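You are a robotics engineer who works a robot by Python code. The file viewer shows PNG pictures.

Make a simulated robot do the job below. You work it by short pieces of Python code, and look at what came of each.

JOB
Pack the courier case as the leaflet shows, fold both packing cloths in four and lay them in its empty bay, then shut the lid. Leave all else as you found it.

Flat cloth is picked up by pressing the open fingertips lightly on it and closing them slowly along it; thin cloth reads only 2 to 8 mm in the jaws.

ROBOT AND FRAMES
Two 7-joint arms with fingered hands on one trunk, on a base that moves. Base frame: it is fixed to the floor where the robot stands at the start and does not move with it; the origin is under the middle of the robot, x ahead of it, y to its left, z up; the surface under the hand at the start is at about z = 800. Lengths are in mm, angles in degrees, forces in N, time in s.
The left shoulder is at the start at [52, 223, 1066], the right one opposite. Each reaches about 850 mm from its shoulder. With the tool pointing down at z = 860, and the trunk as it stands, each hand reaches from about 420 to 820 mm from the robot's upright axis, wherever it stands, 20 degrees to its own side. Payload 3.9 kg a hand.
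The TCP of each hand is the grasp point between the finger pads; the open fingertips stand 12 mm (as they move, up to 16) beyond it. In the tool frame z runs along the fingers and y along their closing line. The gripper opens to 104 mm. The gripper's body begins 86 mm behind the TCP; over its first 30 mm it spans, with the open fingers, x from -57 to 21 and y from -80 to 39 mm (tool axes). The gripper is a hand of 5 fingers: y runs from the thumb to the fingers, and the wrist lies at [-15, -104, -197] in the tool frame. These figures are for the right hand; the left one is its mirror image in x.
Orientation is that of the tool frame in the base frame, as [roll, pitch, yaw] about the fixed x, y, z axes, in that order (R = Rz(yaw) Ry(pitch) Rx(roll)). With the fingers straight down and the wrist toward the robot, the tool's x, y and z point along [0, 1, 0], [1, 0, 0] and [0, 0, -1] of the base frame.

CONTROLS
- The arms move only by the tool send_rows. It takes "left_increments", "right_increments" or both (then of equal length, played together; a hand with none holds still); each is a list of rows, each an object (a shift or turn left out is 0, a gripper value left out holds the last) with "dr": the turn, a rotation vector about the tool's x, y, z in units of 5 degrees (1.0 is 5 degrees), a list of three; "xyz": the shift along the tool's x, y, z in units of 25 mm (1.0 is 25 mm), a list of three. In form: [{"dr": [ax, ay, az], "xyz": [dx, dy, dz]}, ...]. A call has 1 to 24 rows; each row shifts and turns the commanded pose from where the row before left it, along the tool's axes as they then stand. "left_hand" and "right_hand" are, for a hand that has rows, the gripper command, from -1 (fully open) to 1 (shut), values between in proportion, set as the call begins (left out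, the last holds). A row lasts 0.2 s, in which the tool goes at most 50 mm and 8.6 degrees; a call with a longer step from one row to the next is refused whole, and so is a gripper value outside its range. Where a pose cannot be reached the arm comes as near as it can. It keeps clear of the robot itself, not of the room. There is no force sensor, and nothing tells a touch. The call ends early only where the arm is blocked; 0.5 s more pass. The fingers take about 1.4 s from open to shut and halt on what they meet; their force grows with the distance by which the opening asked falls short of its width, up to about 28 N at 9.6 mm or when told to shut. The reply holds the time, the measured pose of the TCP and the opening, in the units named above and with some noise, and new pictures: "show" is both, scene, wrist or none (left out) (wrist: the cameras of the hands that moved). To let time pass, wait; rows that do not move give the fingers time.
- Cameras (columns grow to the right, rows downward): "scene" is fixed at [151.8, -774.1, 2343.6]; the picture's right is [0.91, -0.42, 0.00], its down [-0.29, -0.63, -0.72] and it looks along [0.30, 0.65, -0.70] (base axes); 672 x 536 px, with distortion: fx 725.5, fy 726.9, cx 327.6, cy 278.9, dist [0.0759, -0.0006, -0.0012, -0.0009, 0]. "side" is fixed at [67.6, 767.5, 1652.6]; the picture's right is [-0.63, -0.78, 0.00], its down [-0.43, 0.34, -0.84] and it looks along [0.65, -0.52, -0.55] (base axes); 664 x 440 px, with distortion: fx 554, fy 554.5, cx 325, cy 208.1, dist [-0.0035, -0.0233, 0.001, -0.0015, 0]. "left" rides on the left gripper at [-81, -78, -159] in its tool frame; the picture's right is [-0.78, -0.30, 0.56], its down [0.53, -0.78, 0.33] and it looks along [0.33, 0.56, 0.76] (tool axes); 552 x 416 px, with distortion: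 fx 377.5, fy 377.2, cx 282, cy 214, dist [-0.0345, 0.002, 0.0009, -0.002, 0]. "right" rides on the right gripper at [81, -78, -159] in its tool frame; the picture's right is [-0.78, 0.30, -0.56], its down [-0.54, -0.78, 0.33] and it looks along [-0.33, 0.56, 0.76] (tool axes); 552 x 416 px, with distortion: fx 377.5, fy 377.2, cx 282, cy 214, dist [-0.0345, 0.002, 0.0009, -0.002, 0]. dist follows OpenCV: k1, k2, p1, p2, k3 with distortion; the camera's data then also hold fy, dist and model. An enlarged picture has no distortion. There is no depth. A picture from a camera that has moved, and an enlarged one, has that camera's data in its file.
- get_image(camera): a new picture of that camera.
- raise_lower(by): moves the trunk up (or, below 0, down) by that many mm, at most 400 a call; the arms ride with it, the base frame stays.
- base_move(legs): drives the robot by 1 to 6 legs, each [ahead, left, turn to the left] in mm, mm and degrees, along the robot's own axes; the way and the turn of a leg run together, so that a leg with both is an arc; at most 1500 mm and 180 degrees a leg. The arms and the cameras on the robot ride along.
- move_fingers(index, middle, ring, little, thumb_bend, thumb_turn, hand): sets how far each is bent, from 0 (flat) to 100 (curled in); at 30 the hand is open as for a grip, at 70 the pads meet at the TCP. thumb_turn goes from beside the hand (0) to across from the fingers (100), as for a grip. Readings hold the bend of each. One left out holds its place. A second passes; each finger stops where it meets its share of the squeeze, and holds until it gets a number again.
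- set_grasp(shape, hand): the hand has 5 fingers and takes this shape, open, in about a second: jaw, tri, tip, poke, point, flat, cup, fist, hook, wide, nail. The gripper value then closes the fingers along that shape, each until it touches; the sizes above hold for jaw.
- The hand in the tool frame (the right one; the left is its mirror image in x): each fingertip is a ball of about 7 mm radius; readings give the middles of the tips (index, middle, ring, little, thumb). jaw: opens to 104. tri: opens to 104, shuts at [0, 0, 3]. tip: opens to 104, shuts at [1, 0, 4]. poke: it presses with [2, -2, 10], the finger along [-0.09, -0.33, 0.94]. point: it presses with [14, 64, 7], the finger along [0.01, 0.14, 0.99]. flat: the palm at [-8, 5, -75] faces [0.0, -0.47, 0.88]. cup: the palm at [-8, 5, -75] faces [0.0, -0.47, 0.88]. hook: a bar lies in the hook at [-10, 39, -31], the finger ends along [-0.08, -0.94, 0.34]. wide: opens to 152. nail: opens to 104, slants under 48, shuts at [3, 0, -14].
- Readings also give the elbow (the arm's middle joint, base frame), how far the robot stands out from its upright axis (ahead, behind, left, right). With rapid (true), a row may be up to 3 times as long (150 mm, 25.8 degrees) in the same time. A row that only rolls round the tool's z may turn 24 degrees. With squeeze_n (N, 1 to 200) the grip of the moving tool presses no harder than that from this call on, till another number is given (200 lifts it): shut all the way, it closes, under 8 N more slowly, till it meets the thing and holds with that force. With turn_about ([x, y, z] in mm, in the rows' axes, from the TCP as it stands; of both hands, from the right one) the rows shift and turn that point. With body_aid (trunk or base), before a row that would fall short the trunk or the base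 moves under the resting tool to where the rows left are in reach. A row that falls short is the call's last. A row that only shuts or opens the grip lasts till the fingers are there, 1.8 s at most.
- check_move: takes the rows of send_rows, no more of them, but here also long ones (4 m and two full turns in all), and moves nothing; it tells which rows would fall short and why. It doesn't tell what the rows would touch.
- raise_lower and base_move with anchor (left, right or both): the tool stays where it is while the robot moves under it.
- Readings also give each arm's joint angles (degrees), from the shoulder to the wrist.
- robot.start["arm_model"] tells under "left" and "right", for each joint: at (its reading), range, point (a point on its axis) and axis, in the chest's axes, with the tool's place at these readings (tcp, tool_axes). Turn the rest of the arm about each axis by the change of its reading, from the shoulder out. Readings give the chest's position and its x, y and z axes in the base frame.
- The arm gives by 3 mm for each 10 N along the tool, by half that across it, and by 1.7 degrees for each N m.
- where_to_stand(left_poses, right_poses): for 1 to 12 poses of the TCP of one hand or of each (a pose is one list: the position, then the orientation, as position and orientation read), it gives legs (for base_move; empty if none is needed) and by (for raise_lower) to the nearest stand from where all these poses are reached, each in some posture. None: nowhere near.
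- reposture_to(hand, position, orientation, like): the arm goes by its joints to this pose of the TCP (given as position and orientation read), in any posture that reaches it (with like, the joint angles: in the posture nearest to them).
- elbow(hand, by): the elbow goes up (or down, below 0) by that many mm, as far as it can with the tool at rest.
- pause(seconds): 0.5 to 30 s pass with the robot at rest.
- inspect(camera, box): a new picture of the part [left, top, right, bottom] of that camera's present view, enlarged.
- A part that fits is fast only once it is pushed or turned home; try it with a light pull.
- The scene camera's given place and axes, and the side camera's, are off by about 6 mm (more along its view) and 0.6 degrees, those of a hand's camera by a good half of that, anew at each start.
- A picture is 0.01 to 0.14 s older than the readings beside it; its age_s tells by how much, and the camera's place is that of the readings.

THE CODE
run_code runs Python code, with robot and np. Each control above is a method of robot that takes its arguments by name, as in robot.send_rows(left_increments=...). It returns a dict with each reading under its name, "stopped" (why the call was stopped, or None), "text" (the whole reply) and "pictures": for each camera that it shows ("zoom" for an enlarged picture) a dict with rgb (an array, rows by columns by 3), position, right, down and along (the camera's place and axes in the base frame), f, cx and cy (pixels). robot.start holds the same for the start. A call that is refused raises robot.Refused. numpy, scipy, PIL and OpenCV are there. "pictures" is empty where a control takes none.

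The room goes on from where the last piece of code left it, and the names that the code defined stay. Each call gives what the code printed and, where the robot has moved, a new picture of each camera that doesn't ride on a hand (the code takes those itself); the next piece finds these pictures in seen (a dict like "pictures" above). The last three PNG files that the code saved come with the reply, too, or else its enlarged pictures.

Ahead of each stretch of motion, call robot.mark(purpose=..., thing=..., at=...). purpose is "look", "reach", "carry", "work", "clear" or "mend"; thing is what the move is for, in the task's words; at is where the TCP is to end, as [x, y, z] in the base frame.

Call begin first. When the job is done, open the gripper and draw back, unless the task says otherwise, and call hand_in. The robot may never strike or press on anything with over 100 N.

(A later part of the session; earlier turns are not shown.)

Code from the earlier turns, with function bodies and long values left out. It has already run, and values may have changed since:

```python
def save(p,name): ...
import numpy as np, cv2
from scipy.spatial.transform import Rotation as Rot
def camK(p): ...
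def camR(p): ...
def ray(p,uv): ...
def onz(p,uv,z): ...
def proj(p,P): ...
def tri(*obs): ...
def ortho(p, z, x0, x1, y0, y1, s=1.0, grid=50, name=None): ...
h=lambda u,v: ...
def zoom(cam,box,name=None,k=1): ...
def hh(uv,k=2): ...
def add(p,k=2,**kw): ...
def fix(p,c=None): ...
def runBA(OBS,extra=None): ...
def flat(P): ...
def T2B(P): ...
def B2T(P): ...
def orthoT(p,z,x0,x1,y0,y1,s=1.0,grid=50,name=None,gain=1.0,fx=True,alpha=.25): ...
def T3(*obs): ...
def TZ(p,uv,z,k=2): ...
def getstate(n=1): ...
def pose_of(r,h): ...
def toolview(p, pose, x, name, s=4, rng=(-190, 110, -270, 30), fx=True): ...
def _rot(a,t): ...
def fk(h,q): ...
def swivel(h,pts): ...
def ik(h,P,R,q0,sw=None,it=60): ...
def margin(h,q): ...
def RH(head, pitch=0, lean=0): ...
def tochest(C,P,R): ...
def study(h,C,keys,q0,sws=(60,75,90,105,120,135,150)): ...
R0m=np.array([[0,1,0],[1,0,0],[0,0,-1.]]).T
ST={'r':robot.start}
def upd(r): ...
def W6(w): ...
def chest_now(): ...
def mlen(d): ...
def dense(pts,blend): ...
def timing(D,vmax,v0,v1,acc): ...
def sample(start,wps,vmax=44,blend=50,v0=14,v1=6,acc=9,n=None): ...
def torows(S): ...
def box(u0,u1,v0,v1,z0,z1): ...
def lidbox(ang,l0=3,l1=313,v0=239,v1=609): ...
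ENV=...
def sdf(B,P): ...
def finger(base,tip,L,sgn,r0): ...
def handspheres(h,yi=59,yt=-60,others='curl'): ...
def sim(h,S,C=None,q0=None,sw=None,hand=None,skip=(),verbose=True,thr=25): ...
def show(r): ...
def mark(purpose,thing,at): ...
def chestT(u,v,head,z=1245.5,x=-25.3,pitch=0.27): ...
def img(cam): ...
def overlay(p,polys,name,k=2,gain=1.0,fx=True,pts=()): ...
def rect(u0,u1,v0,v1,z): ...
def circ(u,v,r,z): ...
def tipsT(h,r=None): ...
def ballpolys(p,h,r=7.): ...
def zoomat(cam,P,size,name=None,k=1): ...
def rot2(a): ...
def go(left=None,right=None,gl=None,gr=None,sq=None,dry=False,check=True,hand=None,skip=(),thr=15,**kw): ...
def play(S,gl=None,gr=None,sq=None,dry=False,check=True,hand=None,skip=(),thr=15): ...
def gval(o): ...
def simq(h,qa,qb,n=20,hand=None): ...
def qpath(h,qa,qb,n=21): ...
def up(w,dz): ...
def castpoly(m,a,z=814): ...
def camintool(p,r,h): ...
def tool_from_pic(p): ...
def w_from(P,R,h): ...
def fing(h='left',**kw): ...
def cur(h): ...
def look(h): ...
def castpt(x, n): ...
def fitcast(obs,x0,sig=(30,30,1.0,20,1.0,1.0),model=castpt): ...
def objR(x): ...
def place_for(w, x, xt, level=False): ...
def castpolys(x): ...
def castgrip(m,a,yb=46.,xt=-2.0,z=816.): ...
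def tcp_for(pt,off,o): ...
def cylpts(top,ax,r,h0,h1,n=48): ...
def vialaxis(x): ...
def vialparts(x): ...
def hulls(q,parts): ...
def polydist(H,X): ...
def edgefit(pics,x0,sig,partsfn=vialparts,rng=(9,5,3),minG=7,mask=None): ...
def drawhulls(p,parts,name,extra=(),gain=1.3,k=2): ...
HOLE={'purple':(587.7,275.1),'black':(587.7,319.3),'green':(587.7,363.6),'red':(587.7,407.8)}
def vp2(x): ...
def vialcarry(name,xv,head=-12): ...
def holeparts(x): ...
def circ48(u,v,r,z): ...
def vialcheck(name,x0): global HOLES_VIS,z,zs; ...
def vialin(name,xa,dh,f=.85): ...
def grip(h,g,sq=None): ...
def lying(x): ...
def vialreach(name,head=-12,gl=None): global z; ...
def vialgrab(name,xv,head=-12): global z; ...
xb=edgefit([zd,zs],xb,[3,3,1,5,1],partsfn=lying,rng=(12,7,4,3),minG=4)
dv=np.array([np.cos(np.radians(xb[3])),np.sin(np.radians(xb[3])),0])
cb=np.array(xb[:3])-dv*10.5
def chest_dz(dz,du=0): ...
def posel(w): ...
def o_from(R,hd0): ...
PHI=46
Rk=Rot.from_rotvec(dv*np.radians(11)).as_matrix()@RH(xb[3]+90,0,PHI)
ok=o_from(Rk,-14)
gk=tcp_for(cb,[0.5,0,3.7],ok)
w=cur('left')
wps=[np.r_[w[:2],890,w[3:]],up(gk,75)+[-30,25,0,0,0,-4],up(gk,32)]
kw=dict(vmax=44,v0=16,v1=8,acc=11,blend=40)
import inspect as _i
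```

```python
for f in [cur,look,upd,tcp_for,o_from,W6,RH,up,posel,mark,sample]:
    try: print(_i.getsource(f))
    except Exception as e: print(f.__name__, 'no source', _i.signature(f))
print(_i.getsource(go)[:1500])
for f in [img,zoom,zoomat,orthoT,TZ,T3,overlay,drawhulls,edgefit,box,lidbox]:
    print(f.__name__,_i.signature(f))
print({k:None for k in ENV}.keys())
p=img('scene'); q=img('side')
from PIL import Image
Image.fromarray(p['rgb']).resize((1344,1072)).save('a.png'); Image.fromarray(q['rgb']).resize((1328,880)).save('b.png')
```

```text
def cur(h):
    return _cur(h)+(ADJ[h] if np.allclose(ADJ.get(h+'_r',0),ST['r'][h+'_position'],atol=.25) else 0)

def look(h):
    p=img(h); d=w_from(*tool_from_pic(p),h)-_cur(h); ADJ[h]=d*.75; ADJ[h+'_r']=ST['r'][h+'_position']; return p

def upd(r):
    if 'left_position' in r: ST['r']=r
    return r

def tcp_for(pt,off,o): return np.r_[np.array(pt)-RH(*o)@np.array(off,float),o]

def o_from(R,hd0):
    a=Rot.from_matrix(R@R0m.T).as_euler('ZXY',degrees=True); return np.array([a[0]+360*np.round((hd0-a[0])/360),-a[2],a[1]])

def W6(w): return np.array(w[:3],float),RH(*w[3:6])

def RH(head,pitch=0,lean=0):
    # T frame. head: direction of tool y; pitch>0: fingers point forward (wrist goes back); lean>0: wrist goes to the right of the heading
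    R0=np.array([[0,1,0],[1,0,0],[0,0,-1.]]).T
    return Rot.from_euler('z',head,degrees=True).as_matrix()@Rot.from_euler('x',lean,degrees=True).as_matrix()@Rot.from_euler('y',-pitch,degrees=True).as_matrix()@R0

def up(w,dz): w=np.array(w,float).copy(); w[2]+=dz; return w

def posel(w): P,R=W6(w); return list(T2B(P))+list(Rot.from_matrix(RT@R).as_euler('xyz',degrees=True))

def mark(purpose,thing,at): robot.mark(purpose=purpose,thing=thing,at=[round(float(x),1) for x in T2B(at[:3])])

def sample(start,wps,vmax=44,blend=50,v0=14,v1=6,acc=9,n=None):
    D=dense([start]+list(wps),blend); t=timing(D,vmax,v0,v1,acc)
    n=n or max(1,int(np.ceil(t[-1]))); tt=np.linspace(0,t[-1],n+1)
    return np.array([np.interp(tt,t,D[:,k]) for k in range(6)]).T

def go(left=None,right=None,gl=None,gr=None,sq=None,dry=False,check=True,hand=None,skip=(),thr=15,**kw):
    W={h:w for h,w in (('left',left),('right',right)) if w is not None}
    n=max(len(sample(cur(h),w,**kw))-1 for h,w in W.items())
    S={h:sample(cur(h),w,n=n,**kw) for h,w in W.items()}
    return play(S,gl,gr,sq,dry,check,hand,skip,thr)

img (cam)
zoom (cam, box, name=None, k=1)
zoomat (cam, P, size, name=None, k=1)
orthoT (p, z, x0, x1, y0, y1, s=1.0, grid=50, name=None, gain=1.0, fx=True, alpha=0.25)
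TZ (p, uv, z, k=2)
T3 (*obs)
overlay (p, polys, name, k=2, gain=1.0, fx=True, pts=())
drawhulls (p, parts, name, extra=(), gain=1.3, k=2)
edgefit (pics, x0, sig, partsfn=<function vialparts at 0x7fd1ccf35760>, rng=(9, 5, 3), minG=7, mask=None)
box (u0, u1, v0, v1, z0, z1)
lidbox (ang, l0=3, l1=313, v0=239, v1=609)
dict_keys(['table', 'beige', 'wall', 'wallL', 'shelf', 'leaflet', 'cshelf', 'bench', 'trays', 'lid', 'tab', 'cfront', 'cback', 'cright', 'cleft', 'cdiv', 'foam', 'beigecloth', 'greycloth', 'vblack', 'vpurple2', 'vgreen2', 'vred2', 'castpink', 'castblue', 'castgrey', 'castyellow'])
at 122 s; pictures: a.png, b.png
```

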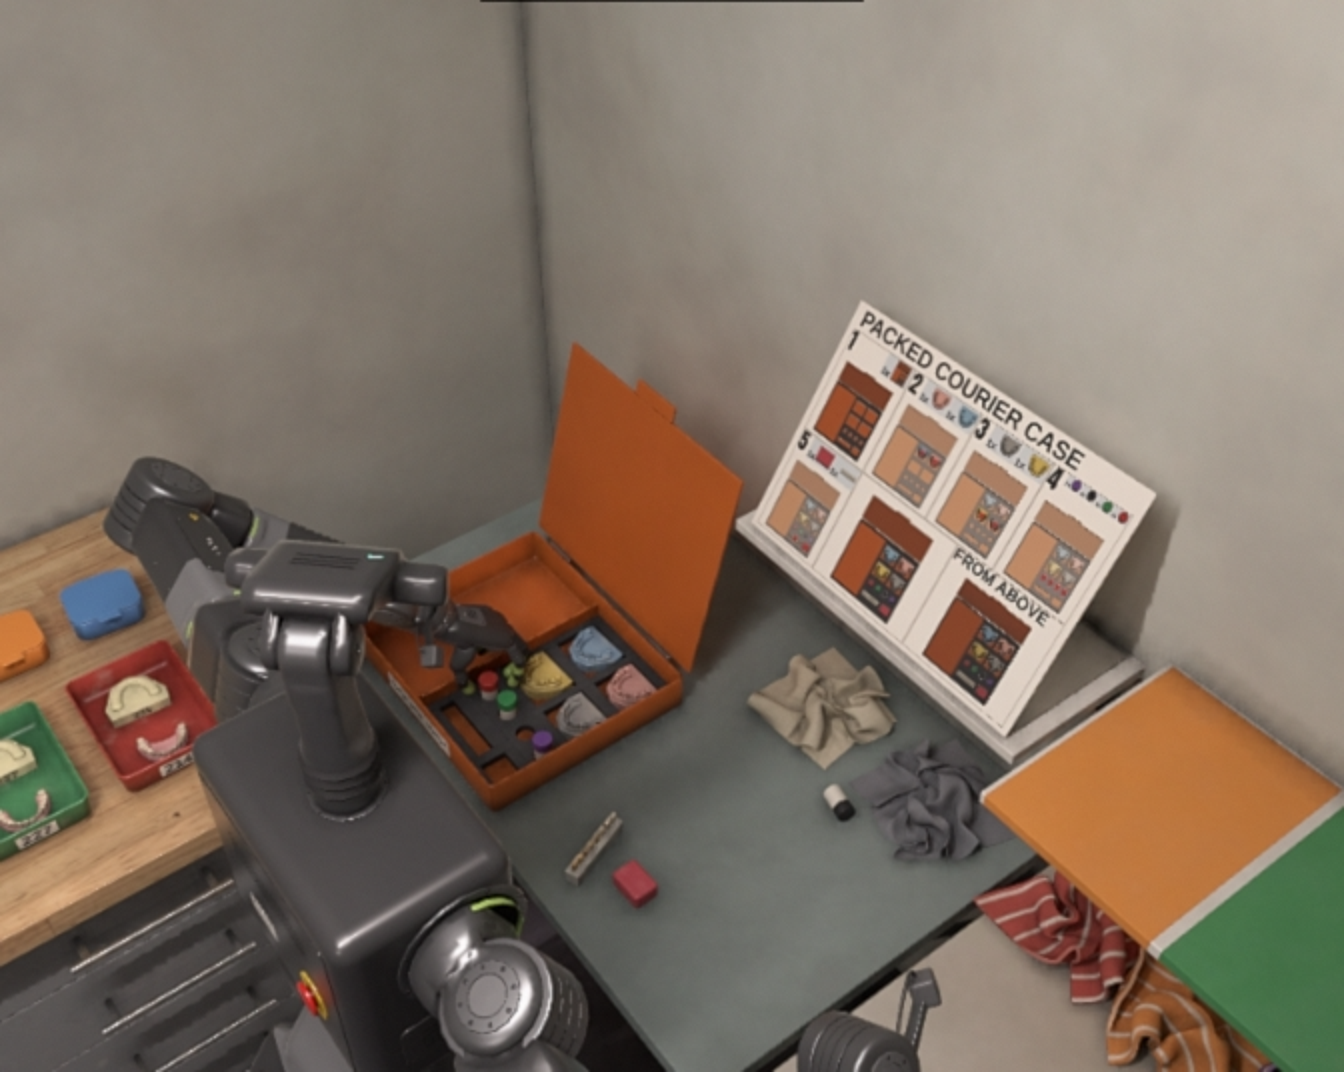

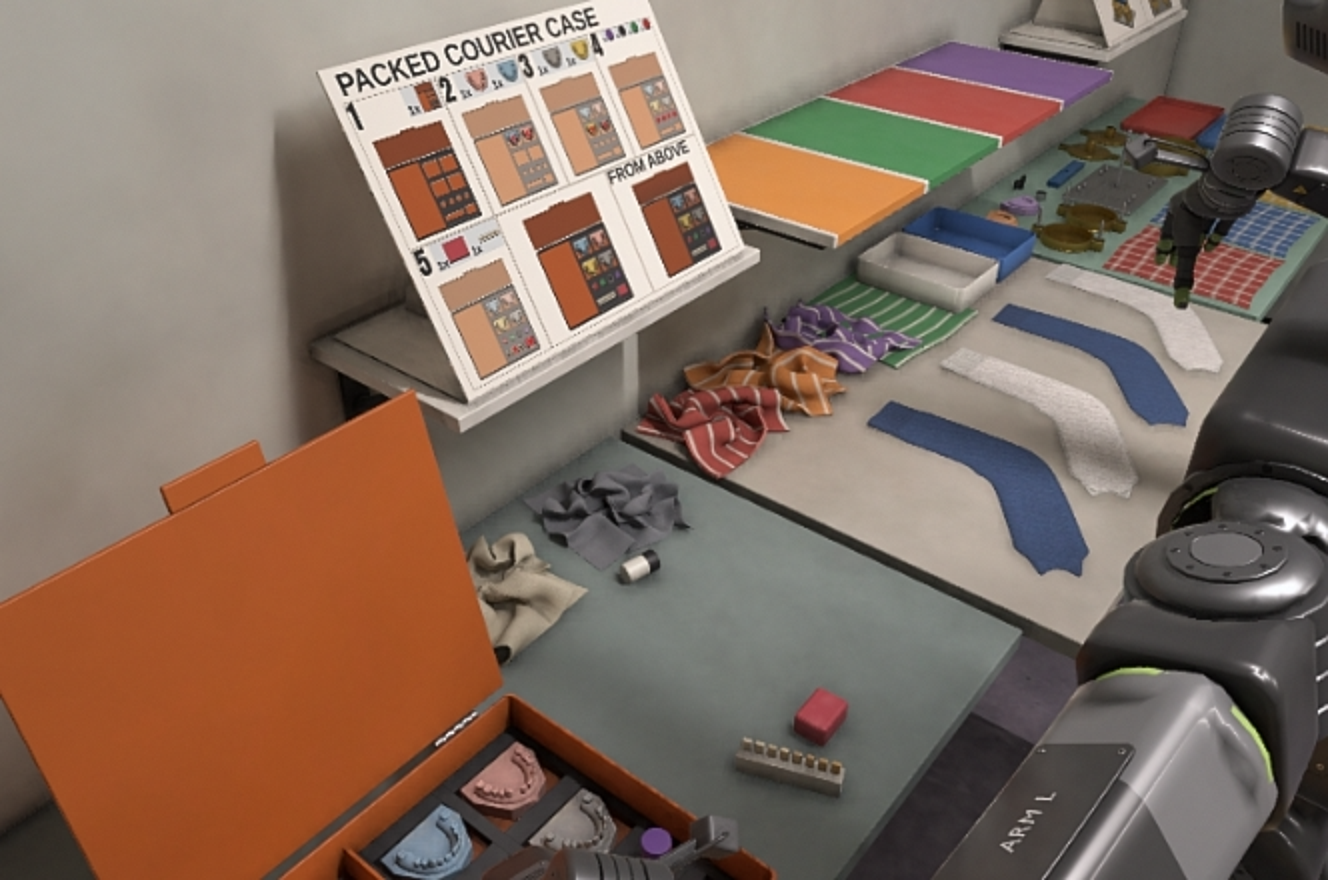

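```python
zs=zoomat('scene',(870,-50,810),110); zd=zoomat('side',(870,-50,810),130)
orthoT(zs,803,780,980,-160,60,s=4,grid=20,name='a.png',gain=1.5)
orthoT(zd,803,780,980,-160,60,s=4,grid=20,name='b.png',gain=1.3)
print(xb,dv,cb)
print(ST['r']['left_fingertips'],ST['r']['left_bend'])
print(ST['r']['text'])
```

```text
[ 844.   -39.1  813.5 -104.4    2.1] [-0.2 -1.   0. ] [846.6 -28.9 814.6]
[[-8.4, 28.6, 4.0], [9.2, 28.5, 4.5], [25.1, -6.8, -56.5], [36.6, -7.2, -63.3], [0.0, -29.9, 2.8]] [53.0, 53.0, 96.0, 97.0, 53.0, 100.0]
time_s: 121.6
left_position: [491.4, 516.9, 844.5]
left_orientation: [-179.9, -0.1, 87.0]
left_opening: 43.2
left_shape: tri
left_bend: [53.0, 53.0, 96.0, 97.0, 53.0, 100.0]
left_fingertips: [[-8.4, 28.6, 4.0], [9.2, 28.5, 4.5], [25.1, -6.8, -56.5], [36.6, -7.2, -63.3], [0.0, -29.9, 2.8]]
left_joint angles: [71.5, 88.7, -111.7, 111.6, 45.8, -19.0, 36.2]
left_elbow: [155.7, 585.8, 1229.9]
right_position: [583.1, -427.2, 1099.0]
right_orientation: [-179.8, 0.0, 37.2]
right_opening: 103.7
right_shape: jaw
right_bend: [30.0, 30.0, 30.0, 30.0, 30.0, 97.0]
right_fingertips: [[6.3, 59.0, 3.9], [-11.4, 60.2, 4.3], [-28.9, 59.2, -0.2], [-42.9, 57.0, -19.1], [0.0, -58.2, 1.9]]
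right_joint angles: [114.5, 114.0, -94.6, 134.1, -122.5, 103.4, -104.7]
right_elbow: [260.3, -496.3, 1196.0]
left joints allow a turn about the tool's z of: [0.0, 0.0]
trunk travel left (down, up): [-358.0, 33.0]
robot x, y, heading: [240.5, 40.7, 12.2]
stands out: [412.0, 329.0, 613.0, 613.0]
chest position: [211.0, 36.2, 1245.2]
chest axes: [[0.9774, 0.2114, -0.0037], [-0.2114, 0.9774, 0.0], [0.0036, 0.0008, 1.0]]
at 122 s; pictures: a.png, b.png
```

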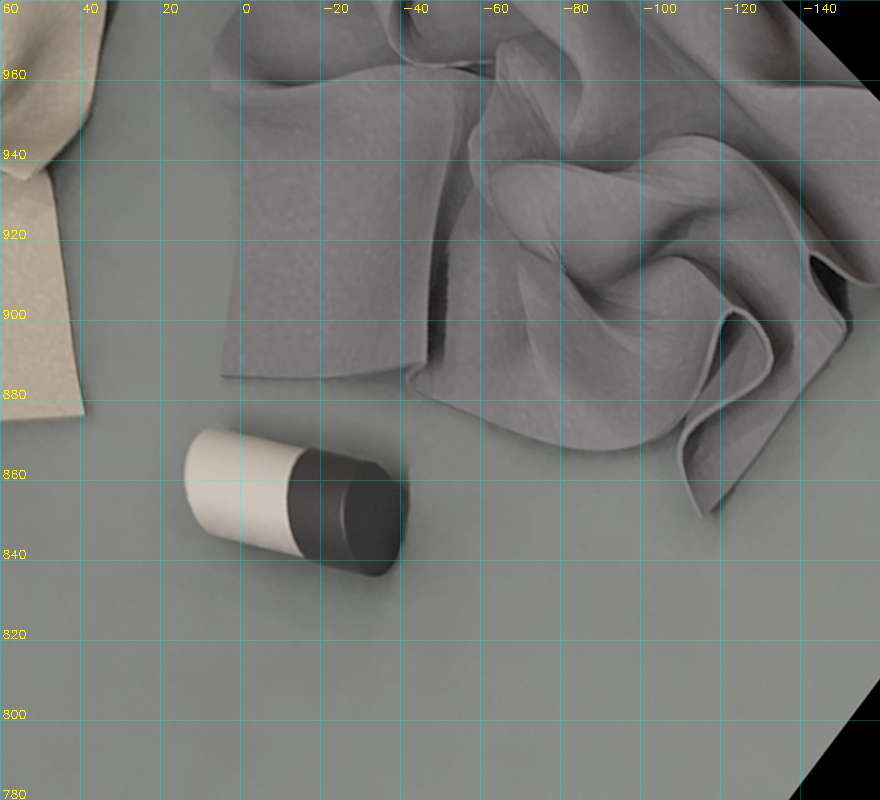

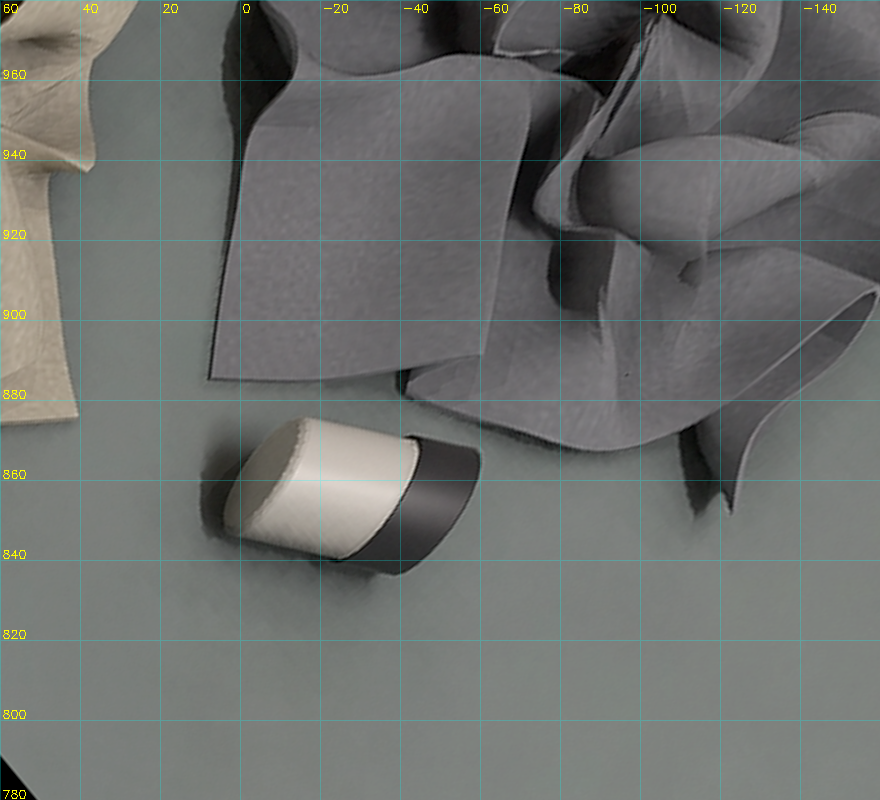

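```python
def leangrip(x,lean=46,roll=7,dz=1.3,back=10.0):
    d=np.array([np.cos(np.radians(x[3])),np.sin(np.radians(x[3])),np.tan(np.radians(x[4]))]); d/=np.linalg.norm(d)
    c=np.array(x[:3])-d*back+[0,0,dz]
    R=Rot.from_rotvec(d*np.radians(roll)).as_matrix()@RH(x[3]+90,0,lean)
    o=o_from(R,x[3]+90); return tcp_for(c,[0.3,-0.5,3.7],o),c,d
gb,cb,dv=leangrip(xb)
P,R=W6(gb); print(gb,'tool y',R[:,1])
for n,t in zip(['index','middle','thumb'],np.array(ST['r']['left_fingertips'])[[0,1,4]]): print(n,P+R@t)
w=cur('left'); a=w.copy(); a[2]=895
pre=up(gb,125)
mid=np.r_[640,230,960,-18,3,12]
wps=[a,mid,pre]; kw=dict(vmax=44,v0=14,v1=10,acc=10,blend=60)
go(left=wps,dry=True,hand={'left':handspheres('left',30,-30,'tri')},skip=('vred2','foam'),thr=25,**kw)
S=sample(pre,[gb])
Q=sim('left',sample(w,wps,**kw),verbose=False)
for sw in (70,85,100): sim('left',sample(up(gb,35),[gb]),C=chest_dz(-90),q0=Q[-1],sw=sw,hand=handspheres('left',30,-30,'tri'),thr=30)
```

```text
[846.  -32.3 816.8  -6.9  10.   45.5] tool y [ 1.  -0.2  0.1]
index [873.9 -42.3 811.6]
middle [875.4 -29.7 823.8]
thumb [817.9 -23.1 811.3]
left n=16 margin(-49, 'j2', 16) fails[] q_end [-95 196  58  51  43 -78  60] {'cdiv/thumb': (21.8, 0), 'vgreen2/index': (12.2, 0), 'castyellow/index': (8.6, 0), 'castyellow/middle': (5.4, 0)}
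every row is in reach
left fingertips at the last pose, as now bent (base frame): [[864.0, 141.0, 936.0], [863.0, 154.0, 949.0], [819.0, 123.0, 998.0], [818.0, 127.0, 1011.0], [805.0, 149.0, 936.0]]
left n=3 margin(-48, 'j1', 2) fails[] q_end [-114  191   96   54   -1  -88   43] {'greycloth/index': (-24.5, 2), 'greycloth/middle': (-21.6, 3), 'vblack/index': (0.1, 2), 'vblack/thumb': (7.2, 2), 'vblack/middle': (1.6, 3), 'table/index': (5.6, 3), 'table/thumb': (3.6, 3), 'table/middle': (17.4, 3), 'greycloth/palm': (15.5, 3), 'greycloth/curled': (19.2, 3), 'vblack/curled': (29.4, 3)}
left n=3 margin(-44, 'j2', 2) fails[] q_end [-108  191   84   54   12  -88   50] {'greycloth/index': (-24.5, 2), 'greycloth/middle': (-21.6, 3), 'vblack/index': (0.1, 2), 'vblack/thumb': (7.2, 2), 'vblack/middle': (1.6, 3), 'table/index': (5.6, 3), 'table/thumb': (3.6, 3), 'table/middle': (17.4, 3), 'greycloth/palm': (15.5, 3), 'greycloth/curled': (19.2, 3), 'vblack/curled': (29.4, 3)}
left n=3 margin(-45, 'j2', 2) fails[] q_end [-101  192   71   54   25  -85   57] {'greycloth/index': (-24.5, 2), 'greycloth/middle': (-21.6, 3), 'vblack/index': (0.1, 2), 'vblack/thumb': (7.2, 2), 'vblack/middle': (1.6, 3), 'table/index': (5.6, 3), 'table/thumb': (3.6, 3), 'table/middle': (17.4, 3), 'greycloth/palm': (15.5, 3), 'greycloth/curled': (19.2, 3), 'vblack/curled': (29.4, 3)}
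at 122 s; pictures: scene, side
```

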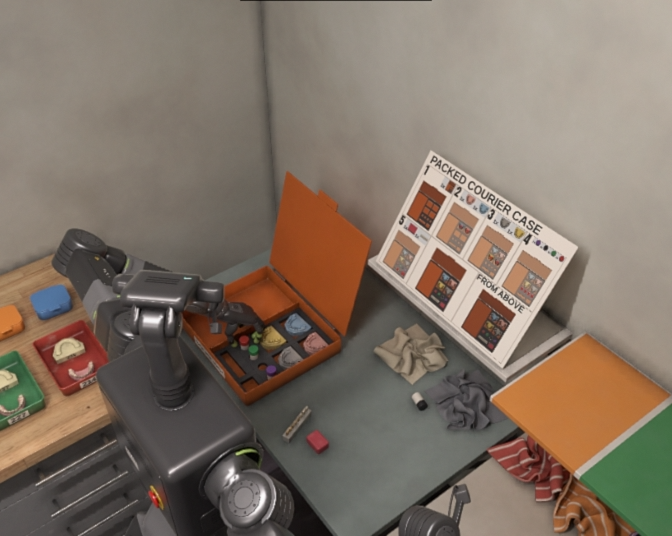

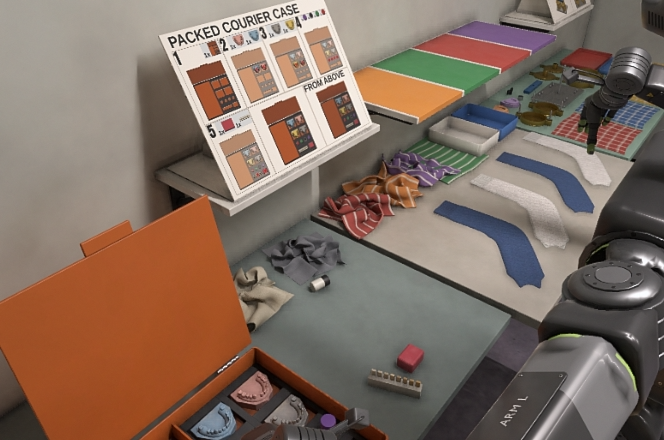

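```python
gb,cb,dv=leangrip(xb,back=11)
pre=up(gb,125); wps=[a,mid,pre]
mark('reach','black vial',gb)
r=go(left=wps,gl=gval(38),**kw)
r=robot.raise_lower(by=-90); upd(r); print(r['text'])
p=look('left'); print(cur('left'),cur('right'))
Image.fromarray(p['rgb']).resize((1104,832)).save('a.png')
```

```text
t=125.9 rows=16 stopped=None
 left: [845.4 -31.9 942.6  -6.7  10.1  45.5] err [-0.9 -0.6  0.8  0.2  0.1 -0. ] open 38.9 q [ 73 -11 -97  53  17 -86  49] sw 87 elbow [ 554.8  135.7 1149.2]
time_s: 127.7
left_position: [835.2, 147.4, 852.9]
left_orientation: [169.9, -45.5, 95.3]
left_opening: 38.9
left_shape: tri
left_bend: [55.0, 56.0, 95.0, 96.0, 55.0, 100.0]
left_fingertips: [[-7.8, 26.5, 3.7], [7.5, 26.5, 3.8], [25.2, -6.9, -55.4], [36.7, -8.5, -62.0], [0.2, -27.5, 3.8]]
left_joint angles: [58.2, -12.2, -65.4, 57.9, -17.0, -89.5, 30.1]
left_elbow: [496.4, 238.8, 974.9]
right_position: [583.1, -427.7, 1011.1]
right_orientation: [-179.7, 0.0, 37.2]
right_opening: 103.7
right_shape: jaw
right_bend: [30.0, 30.0, 30.0, 30.0, 30.0, 97.0]
right_fingertips: [[6.3, 59.0, 3.9], [-11.4, 60.2, 4.3], [-28.9, 59.2, -0.2], [-42.9, 57.0, -19.1], [0.0, -58.2, 1.9]]
right_joint angles: [56.4, 126.8, -55.5, 136.0, -110.6, 73.3, -91.3]
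right_elbow: [234.0, -465.7, 1271.4]
trunk travel left (down, up): [-268.0, 123.0]
robot x, y, heading: [240.5, 40.7, 12.2]
stands out: [657.0, 385.0, 285.0, 613.0]
chest position: [227.1, 36.7, 1152.6]
chest axes: [[0.9758, 0.2113, -0.0559], [-0.2115, 0.9774, 0.0024], [0.0552, 0.0095, 0.9984]]
[847.3 -29.1 853.1  -6.7  10.2  45.4] [ 481.4 -539.6 1011.1  -64.8   -0.3   -0. ]
at 128 s; pictures: scene, side, a.png
```

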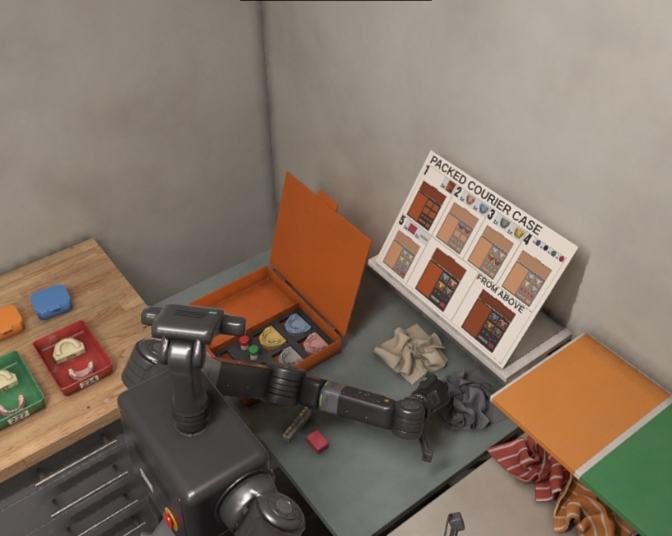

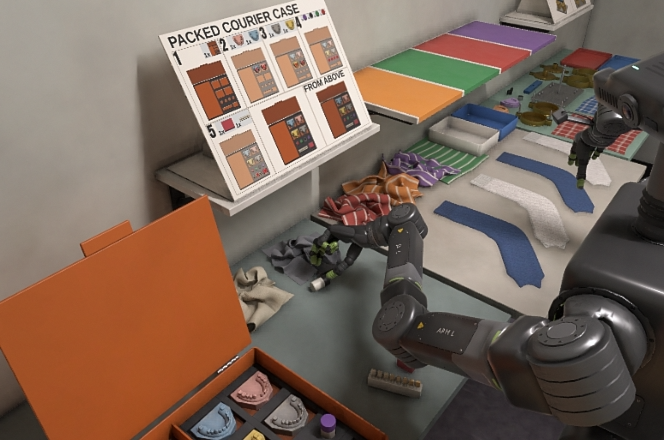

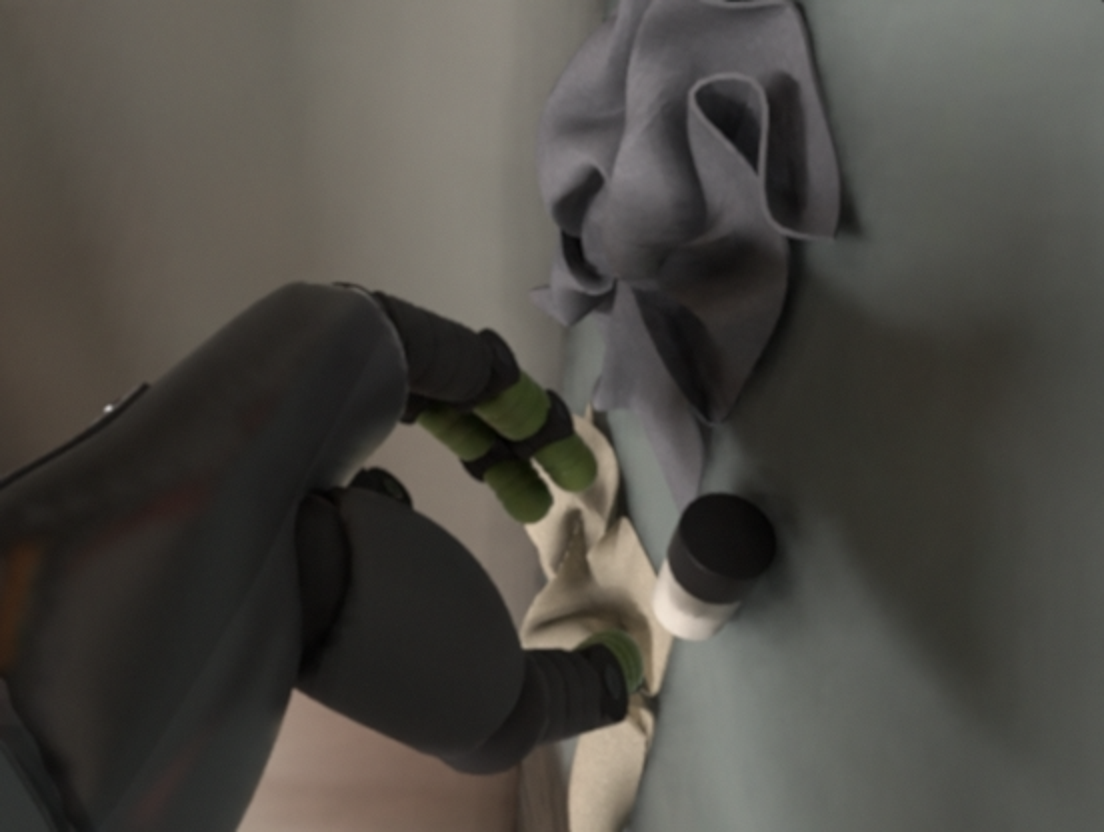

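```python
z=zoomat('left',(848,-22,814),150)
x1=edgefit([z],xb,[3,3,2,3,.1],partsfn=lying,rng=(14,8,5,3),minG=3); drawhulls(z,lying(x1),'a.png',ballpolys(z,'left',6.5),gain=1.8)
print(xb,x1)
zs=zoomat('side',(848,-22,830),70); drawhulls(zs,lying(xb),'b.png',ballpolys(zs,'left',6.5))
gb,cb,dv=leangrip(xb,back=11)
go(left=[gb],dry=True,hand={'left':handspheres('left',27,-27,'tri')},thr=60,vmax=13,v0=10,v1=5,skip=('greycloth','vblack'))
```

```text
edgefit [ 844.9  -37.7  813.5 -104.4    2.1] n 236 inl 221
[ 844.   -39.1  813.5 -104.4    2.1] [ 844.9  -37.7  813.5 -104.4    2.1]
left n=4 margin(10, 'j2', 3) fails[] q_end [ 56 -13 -67  53 -18 -85  34] {'table/index': (5.2, 4), 'table/thumb': (3.9, 4), 'table/middle': (17.0, 4), 'beigecloth/index': (50.8, 1), 'beigecloth/thumb': (48.3, 0), 'beigecloth/middle': (39.3, 2), 'table/cam': (34.9, 4), 'table/palm': (52.3, 4), 'beige/cam': (50.8, 4), 'beigecloth/curled': (53.6, 4), 'table/curled': (55.3, 4)}
every row is in reach
left fingertips at the last pose, as now bent (base frame): [[860.0, 140.0, 810.0], [859.0, 152.0, 822.0], [819.0, 122.0, 870.0], [816.0, 125.0, 883.0], [807.0, 147.0, 810.0]]
at 128 s; pictures: scene, side, a.png, b.png
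```

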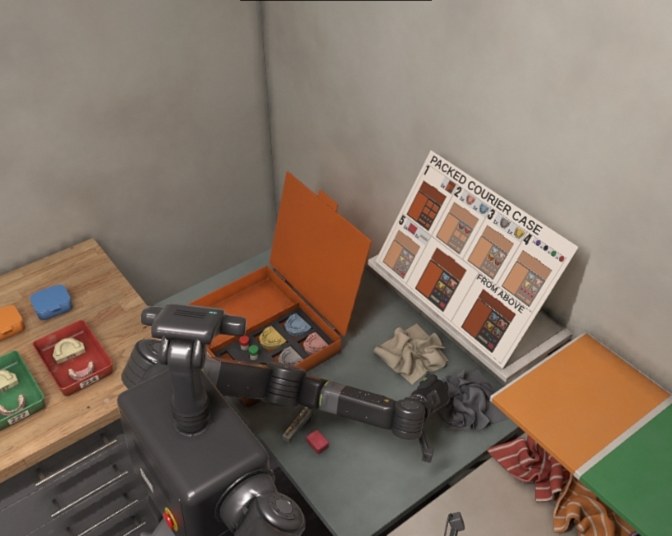

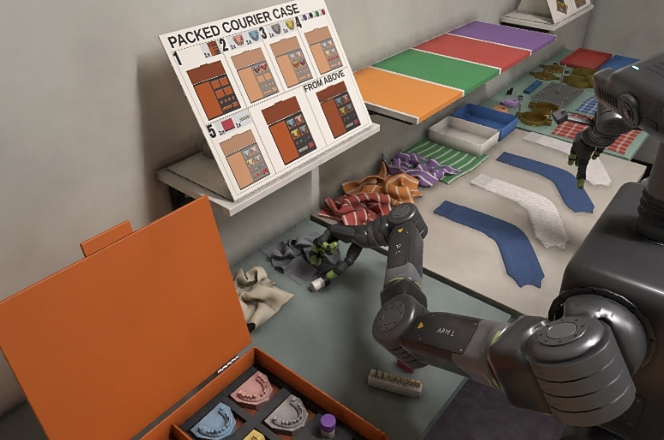

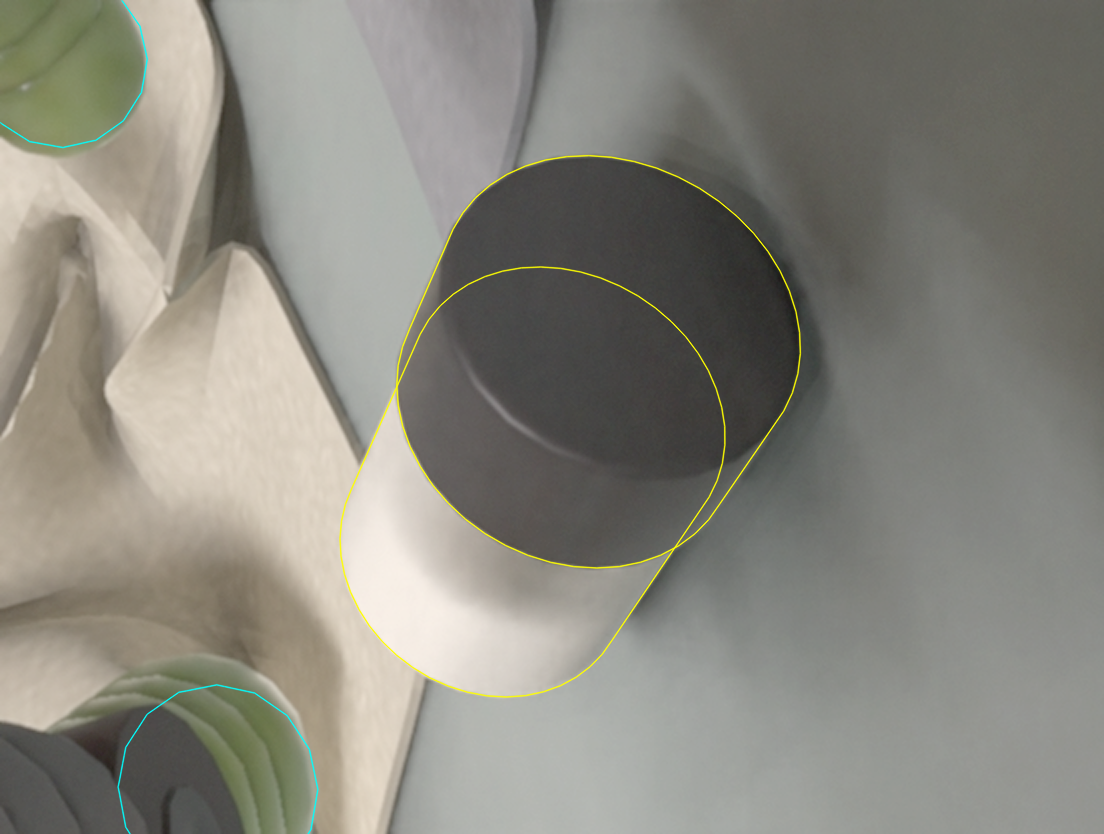

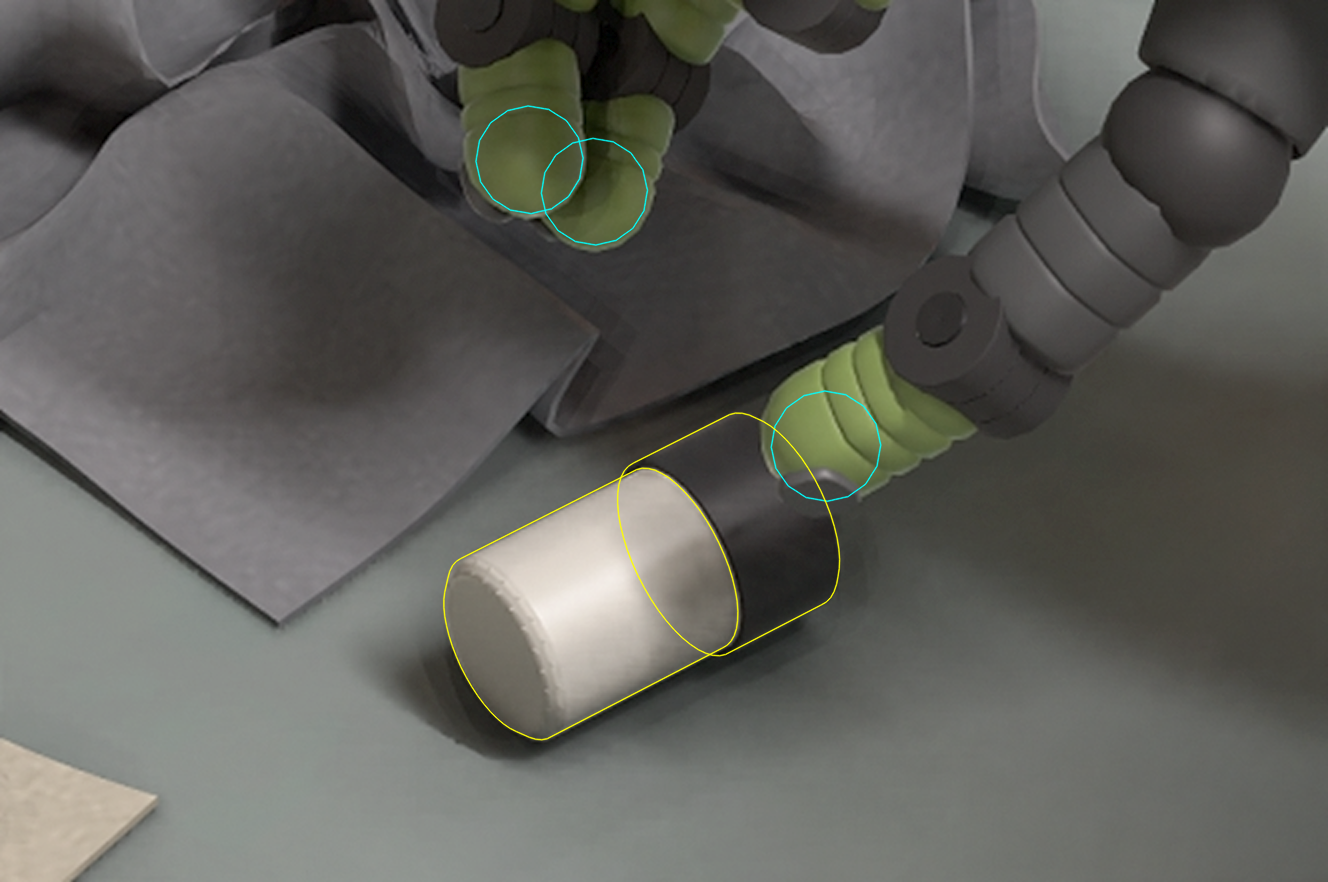

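```python
xm=(np.array(xb)*.35+np.array(x1)*.65)
gb,cb,dv=leangrip(xm,back=11,dz=0.6)
r=go(left=[up(gb,14),gb],vmax=13,v0=10,v1=5,blend=8)
p=look('left'); print(cur('left'),cur('left')-gb)
z=zoomat('left',(848,-22,814),150)
x2=edgefit([z],xm,[3,3,2,3,.1],partsfn=lying,rng=(10,8,5,3),minG=3); drawhulls(z,lying(x2),'a.png',ballpolys(z,'left',6.5),gain=1.8)
print(leangrip(x2,back=11,dz=0.3)[0]-cur('left'))
zs=zoomat('side',(848,-22,815),70); drawhulls(zs,lying(xb),'b.png',ballpolys(zs,'left',6.5))
```

```text
t=128.8 rows=4 stopped=None
 left: [845.8 -32.1 815.4  -6.8  10.   45.5] err [-1.  -1.7 -0.7  0.1 -0.  -0. ] open 38.9 q [ 59 -12 -73  52 -12 -86  37] sw 56 elbow [534.6 126.8 978.1]
[846.  -32.  815.5  -6.7  10.1  45.6] [-0.8 -1.6 -0.7  0.2  0.1  0. ]
edgefit [ 844.1  -38.6  814.2 -104.     2. ] n 207 inl 202
[ 0.4  1.2  1.1  0.1 -0.1 -0. ]
at 129 s; pictures: scene, side, a.png, b.png
```

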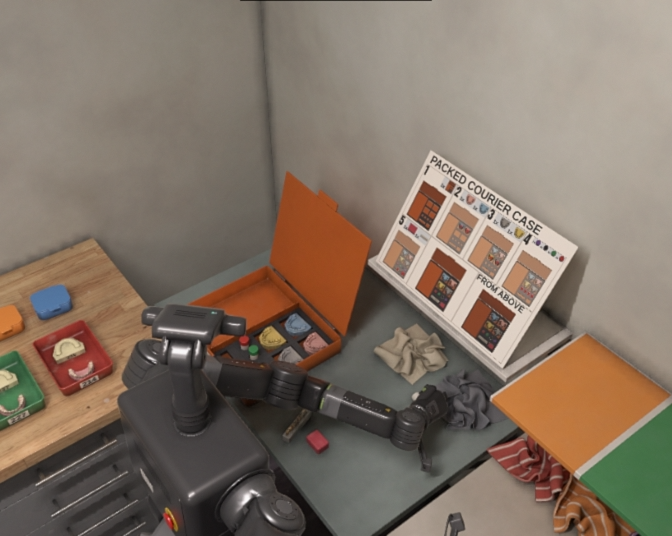

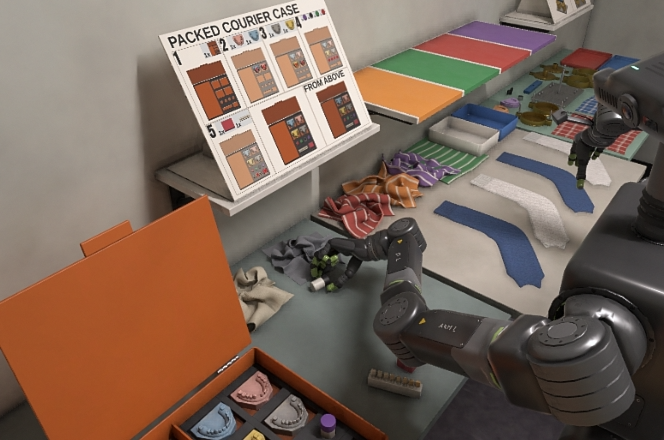

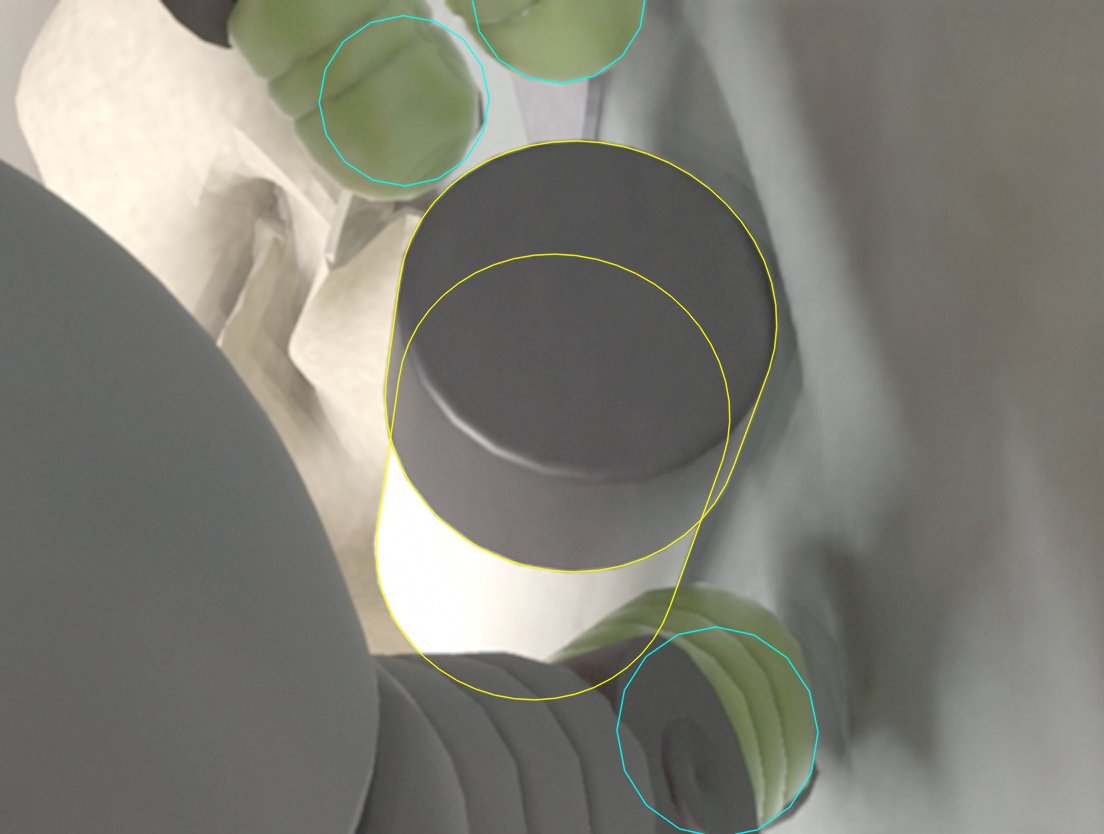

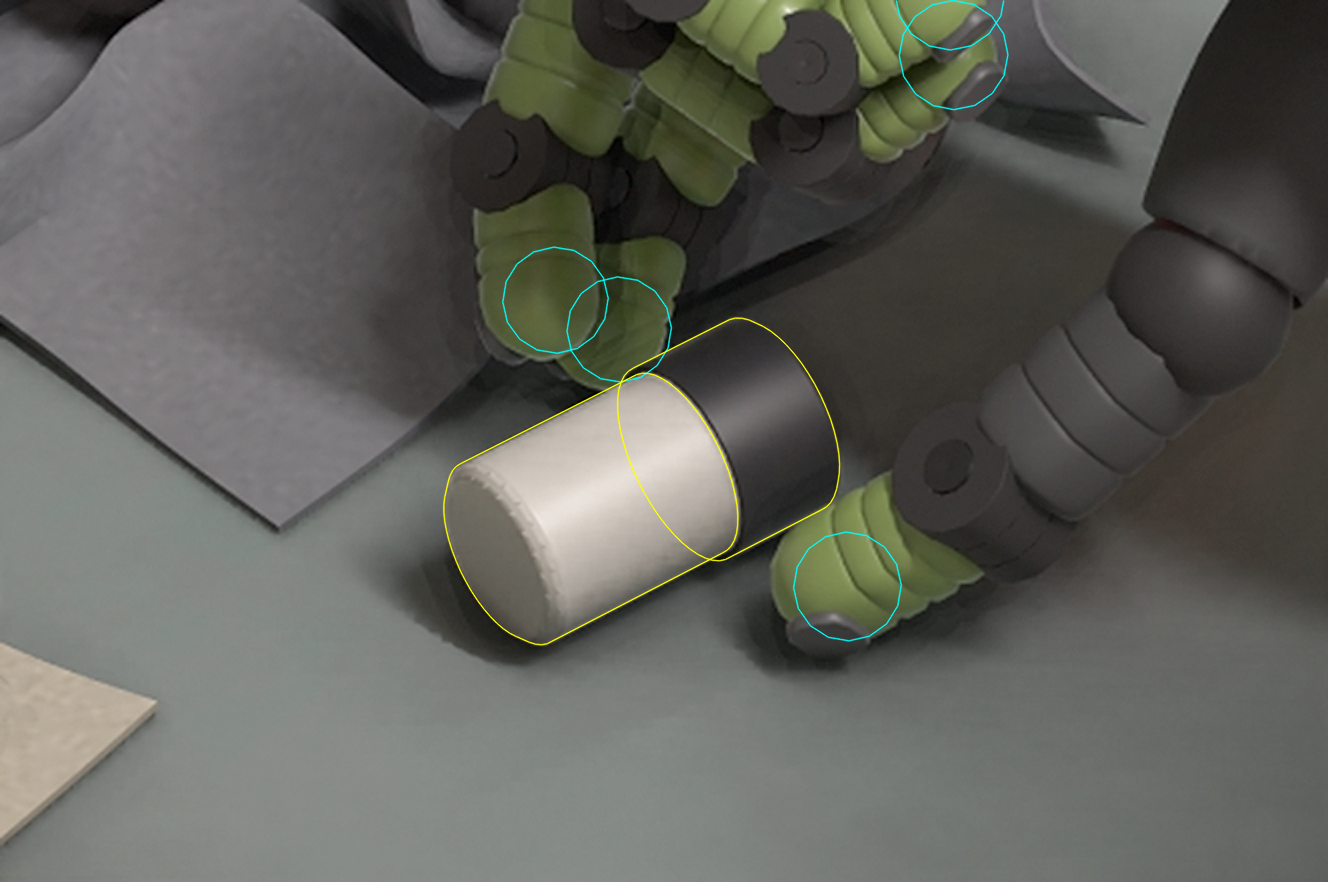

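```python
w=cur('left'); S=np.array([w,w+[0.4,1.2,0.8,0,0,0]])
r=robot.send_rows(left_increments=torows(S)+[{}],left_hand=1.0,squeeze_n=7.5); upd(r); print(r['time_s'],r['stopped'],r['left_opening'],r['left_fingertips'])
p=look('left'); print(cur('left'))
z=zoomat('left',(848,-22,814),150)
x3=edgefit([z],x2,[3,3,2,4,4],partsfn=lying,rng=(12,8,5,3),minG=3); drawhulls(z,lying(x3),'a.png',ballpolys(z,'left',6.5),gain=1.8)
zs=zoomat('side',(848,-22,815),70); drawhulls(zs,lying(xb),'b.png',ballpolys(zs,'left',6.5))
```

```text
129.7 None 24.3 [[-7.2, 18.2, 4.2], [7.7, 16.5, 3.7], [25.2, -6.9, -55.4], [36.7, -8.5, -62.0], [0.1, -21.3, 3.2]]
[846.7 -30.1 816.6  -6.9  10.1  45.5]
edgefit [ 845.8  -38.1  814.6 -103.6    1.8] n 191 inl 174
at 130 s; pictures: scene, side, a.png, b.png
```

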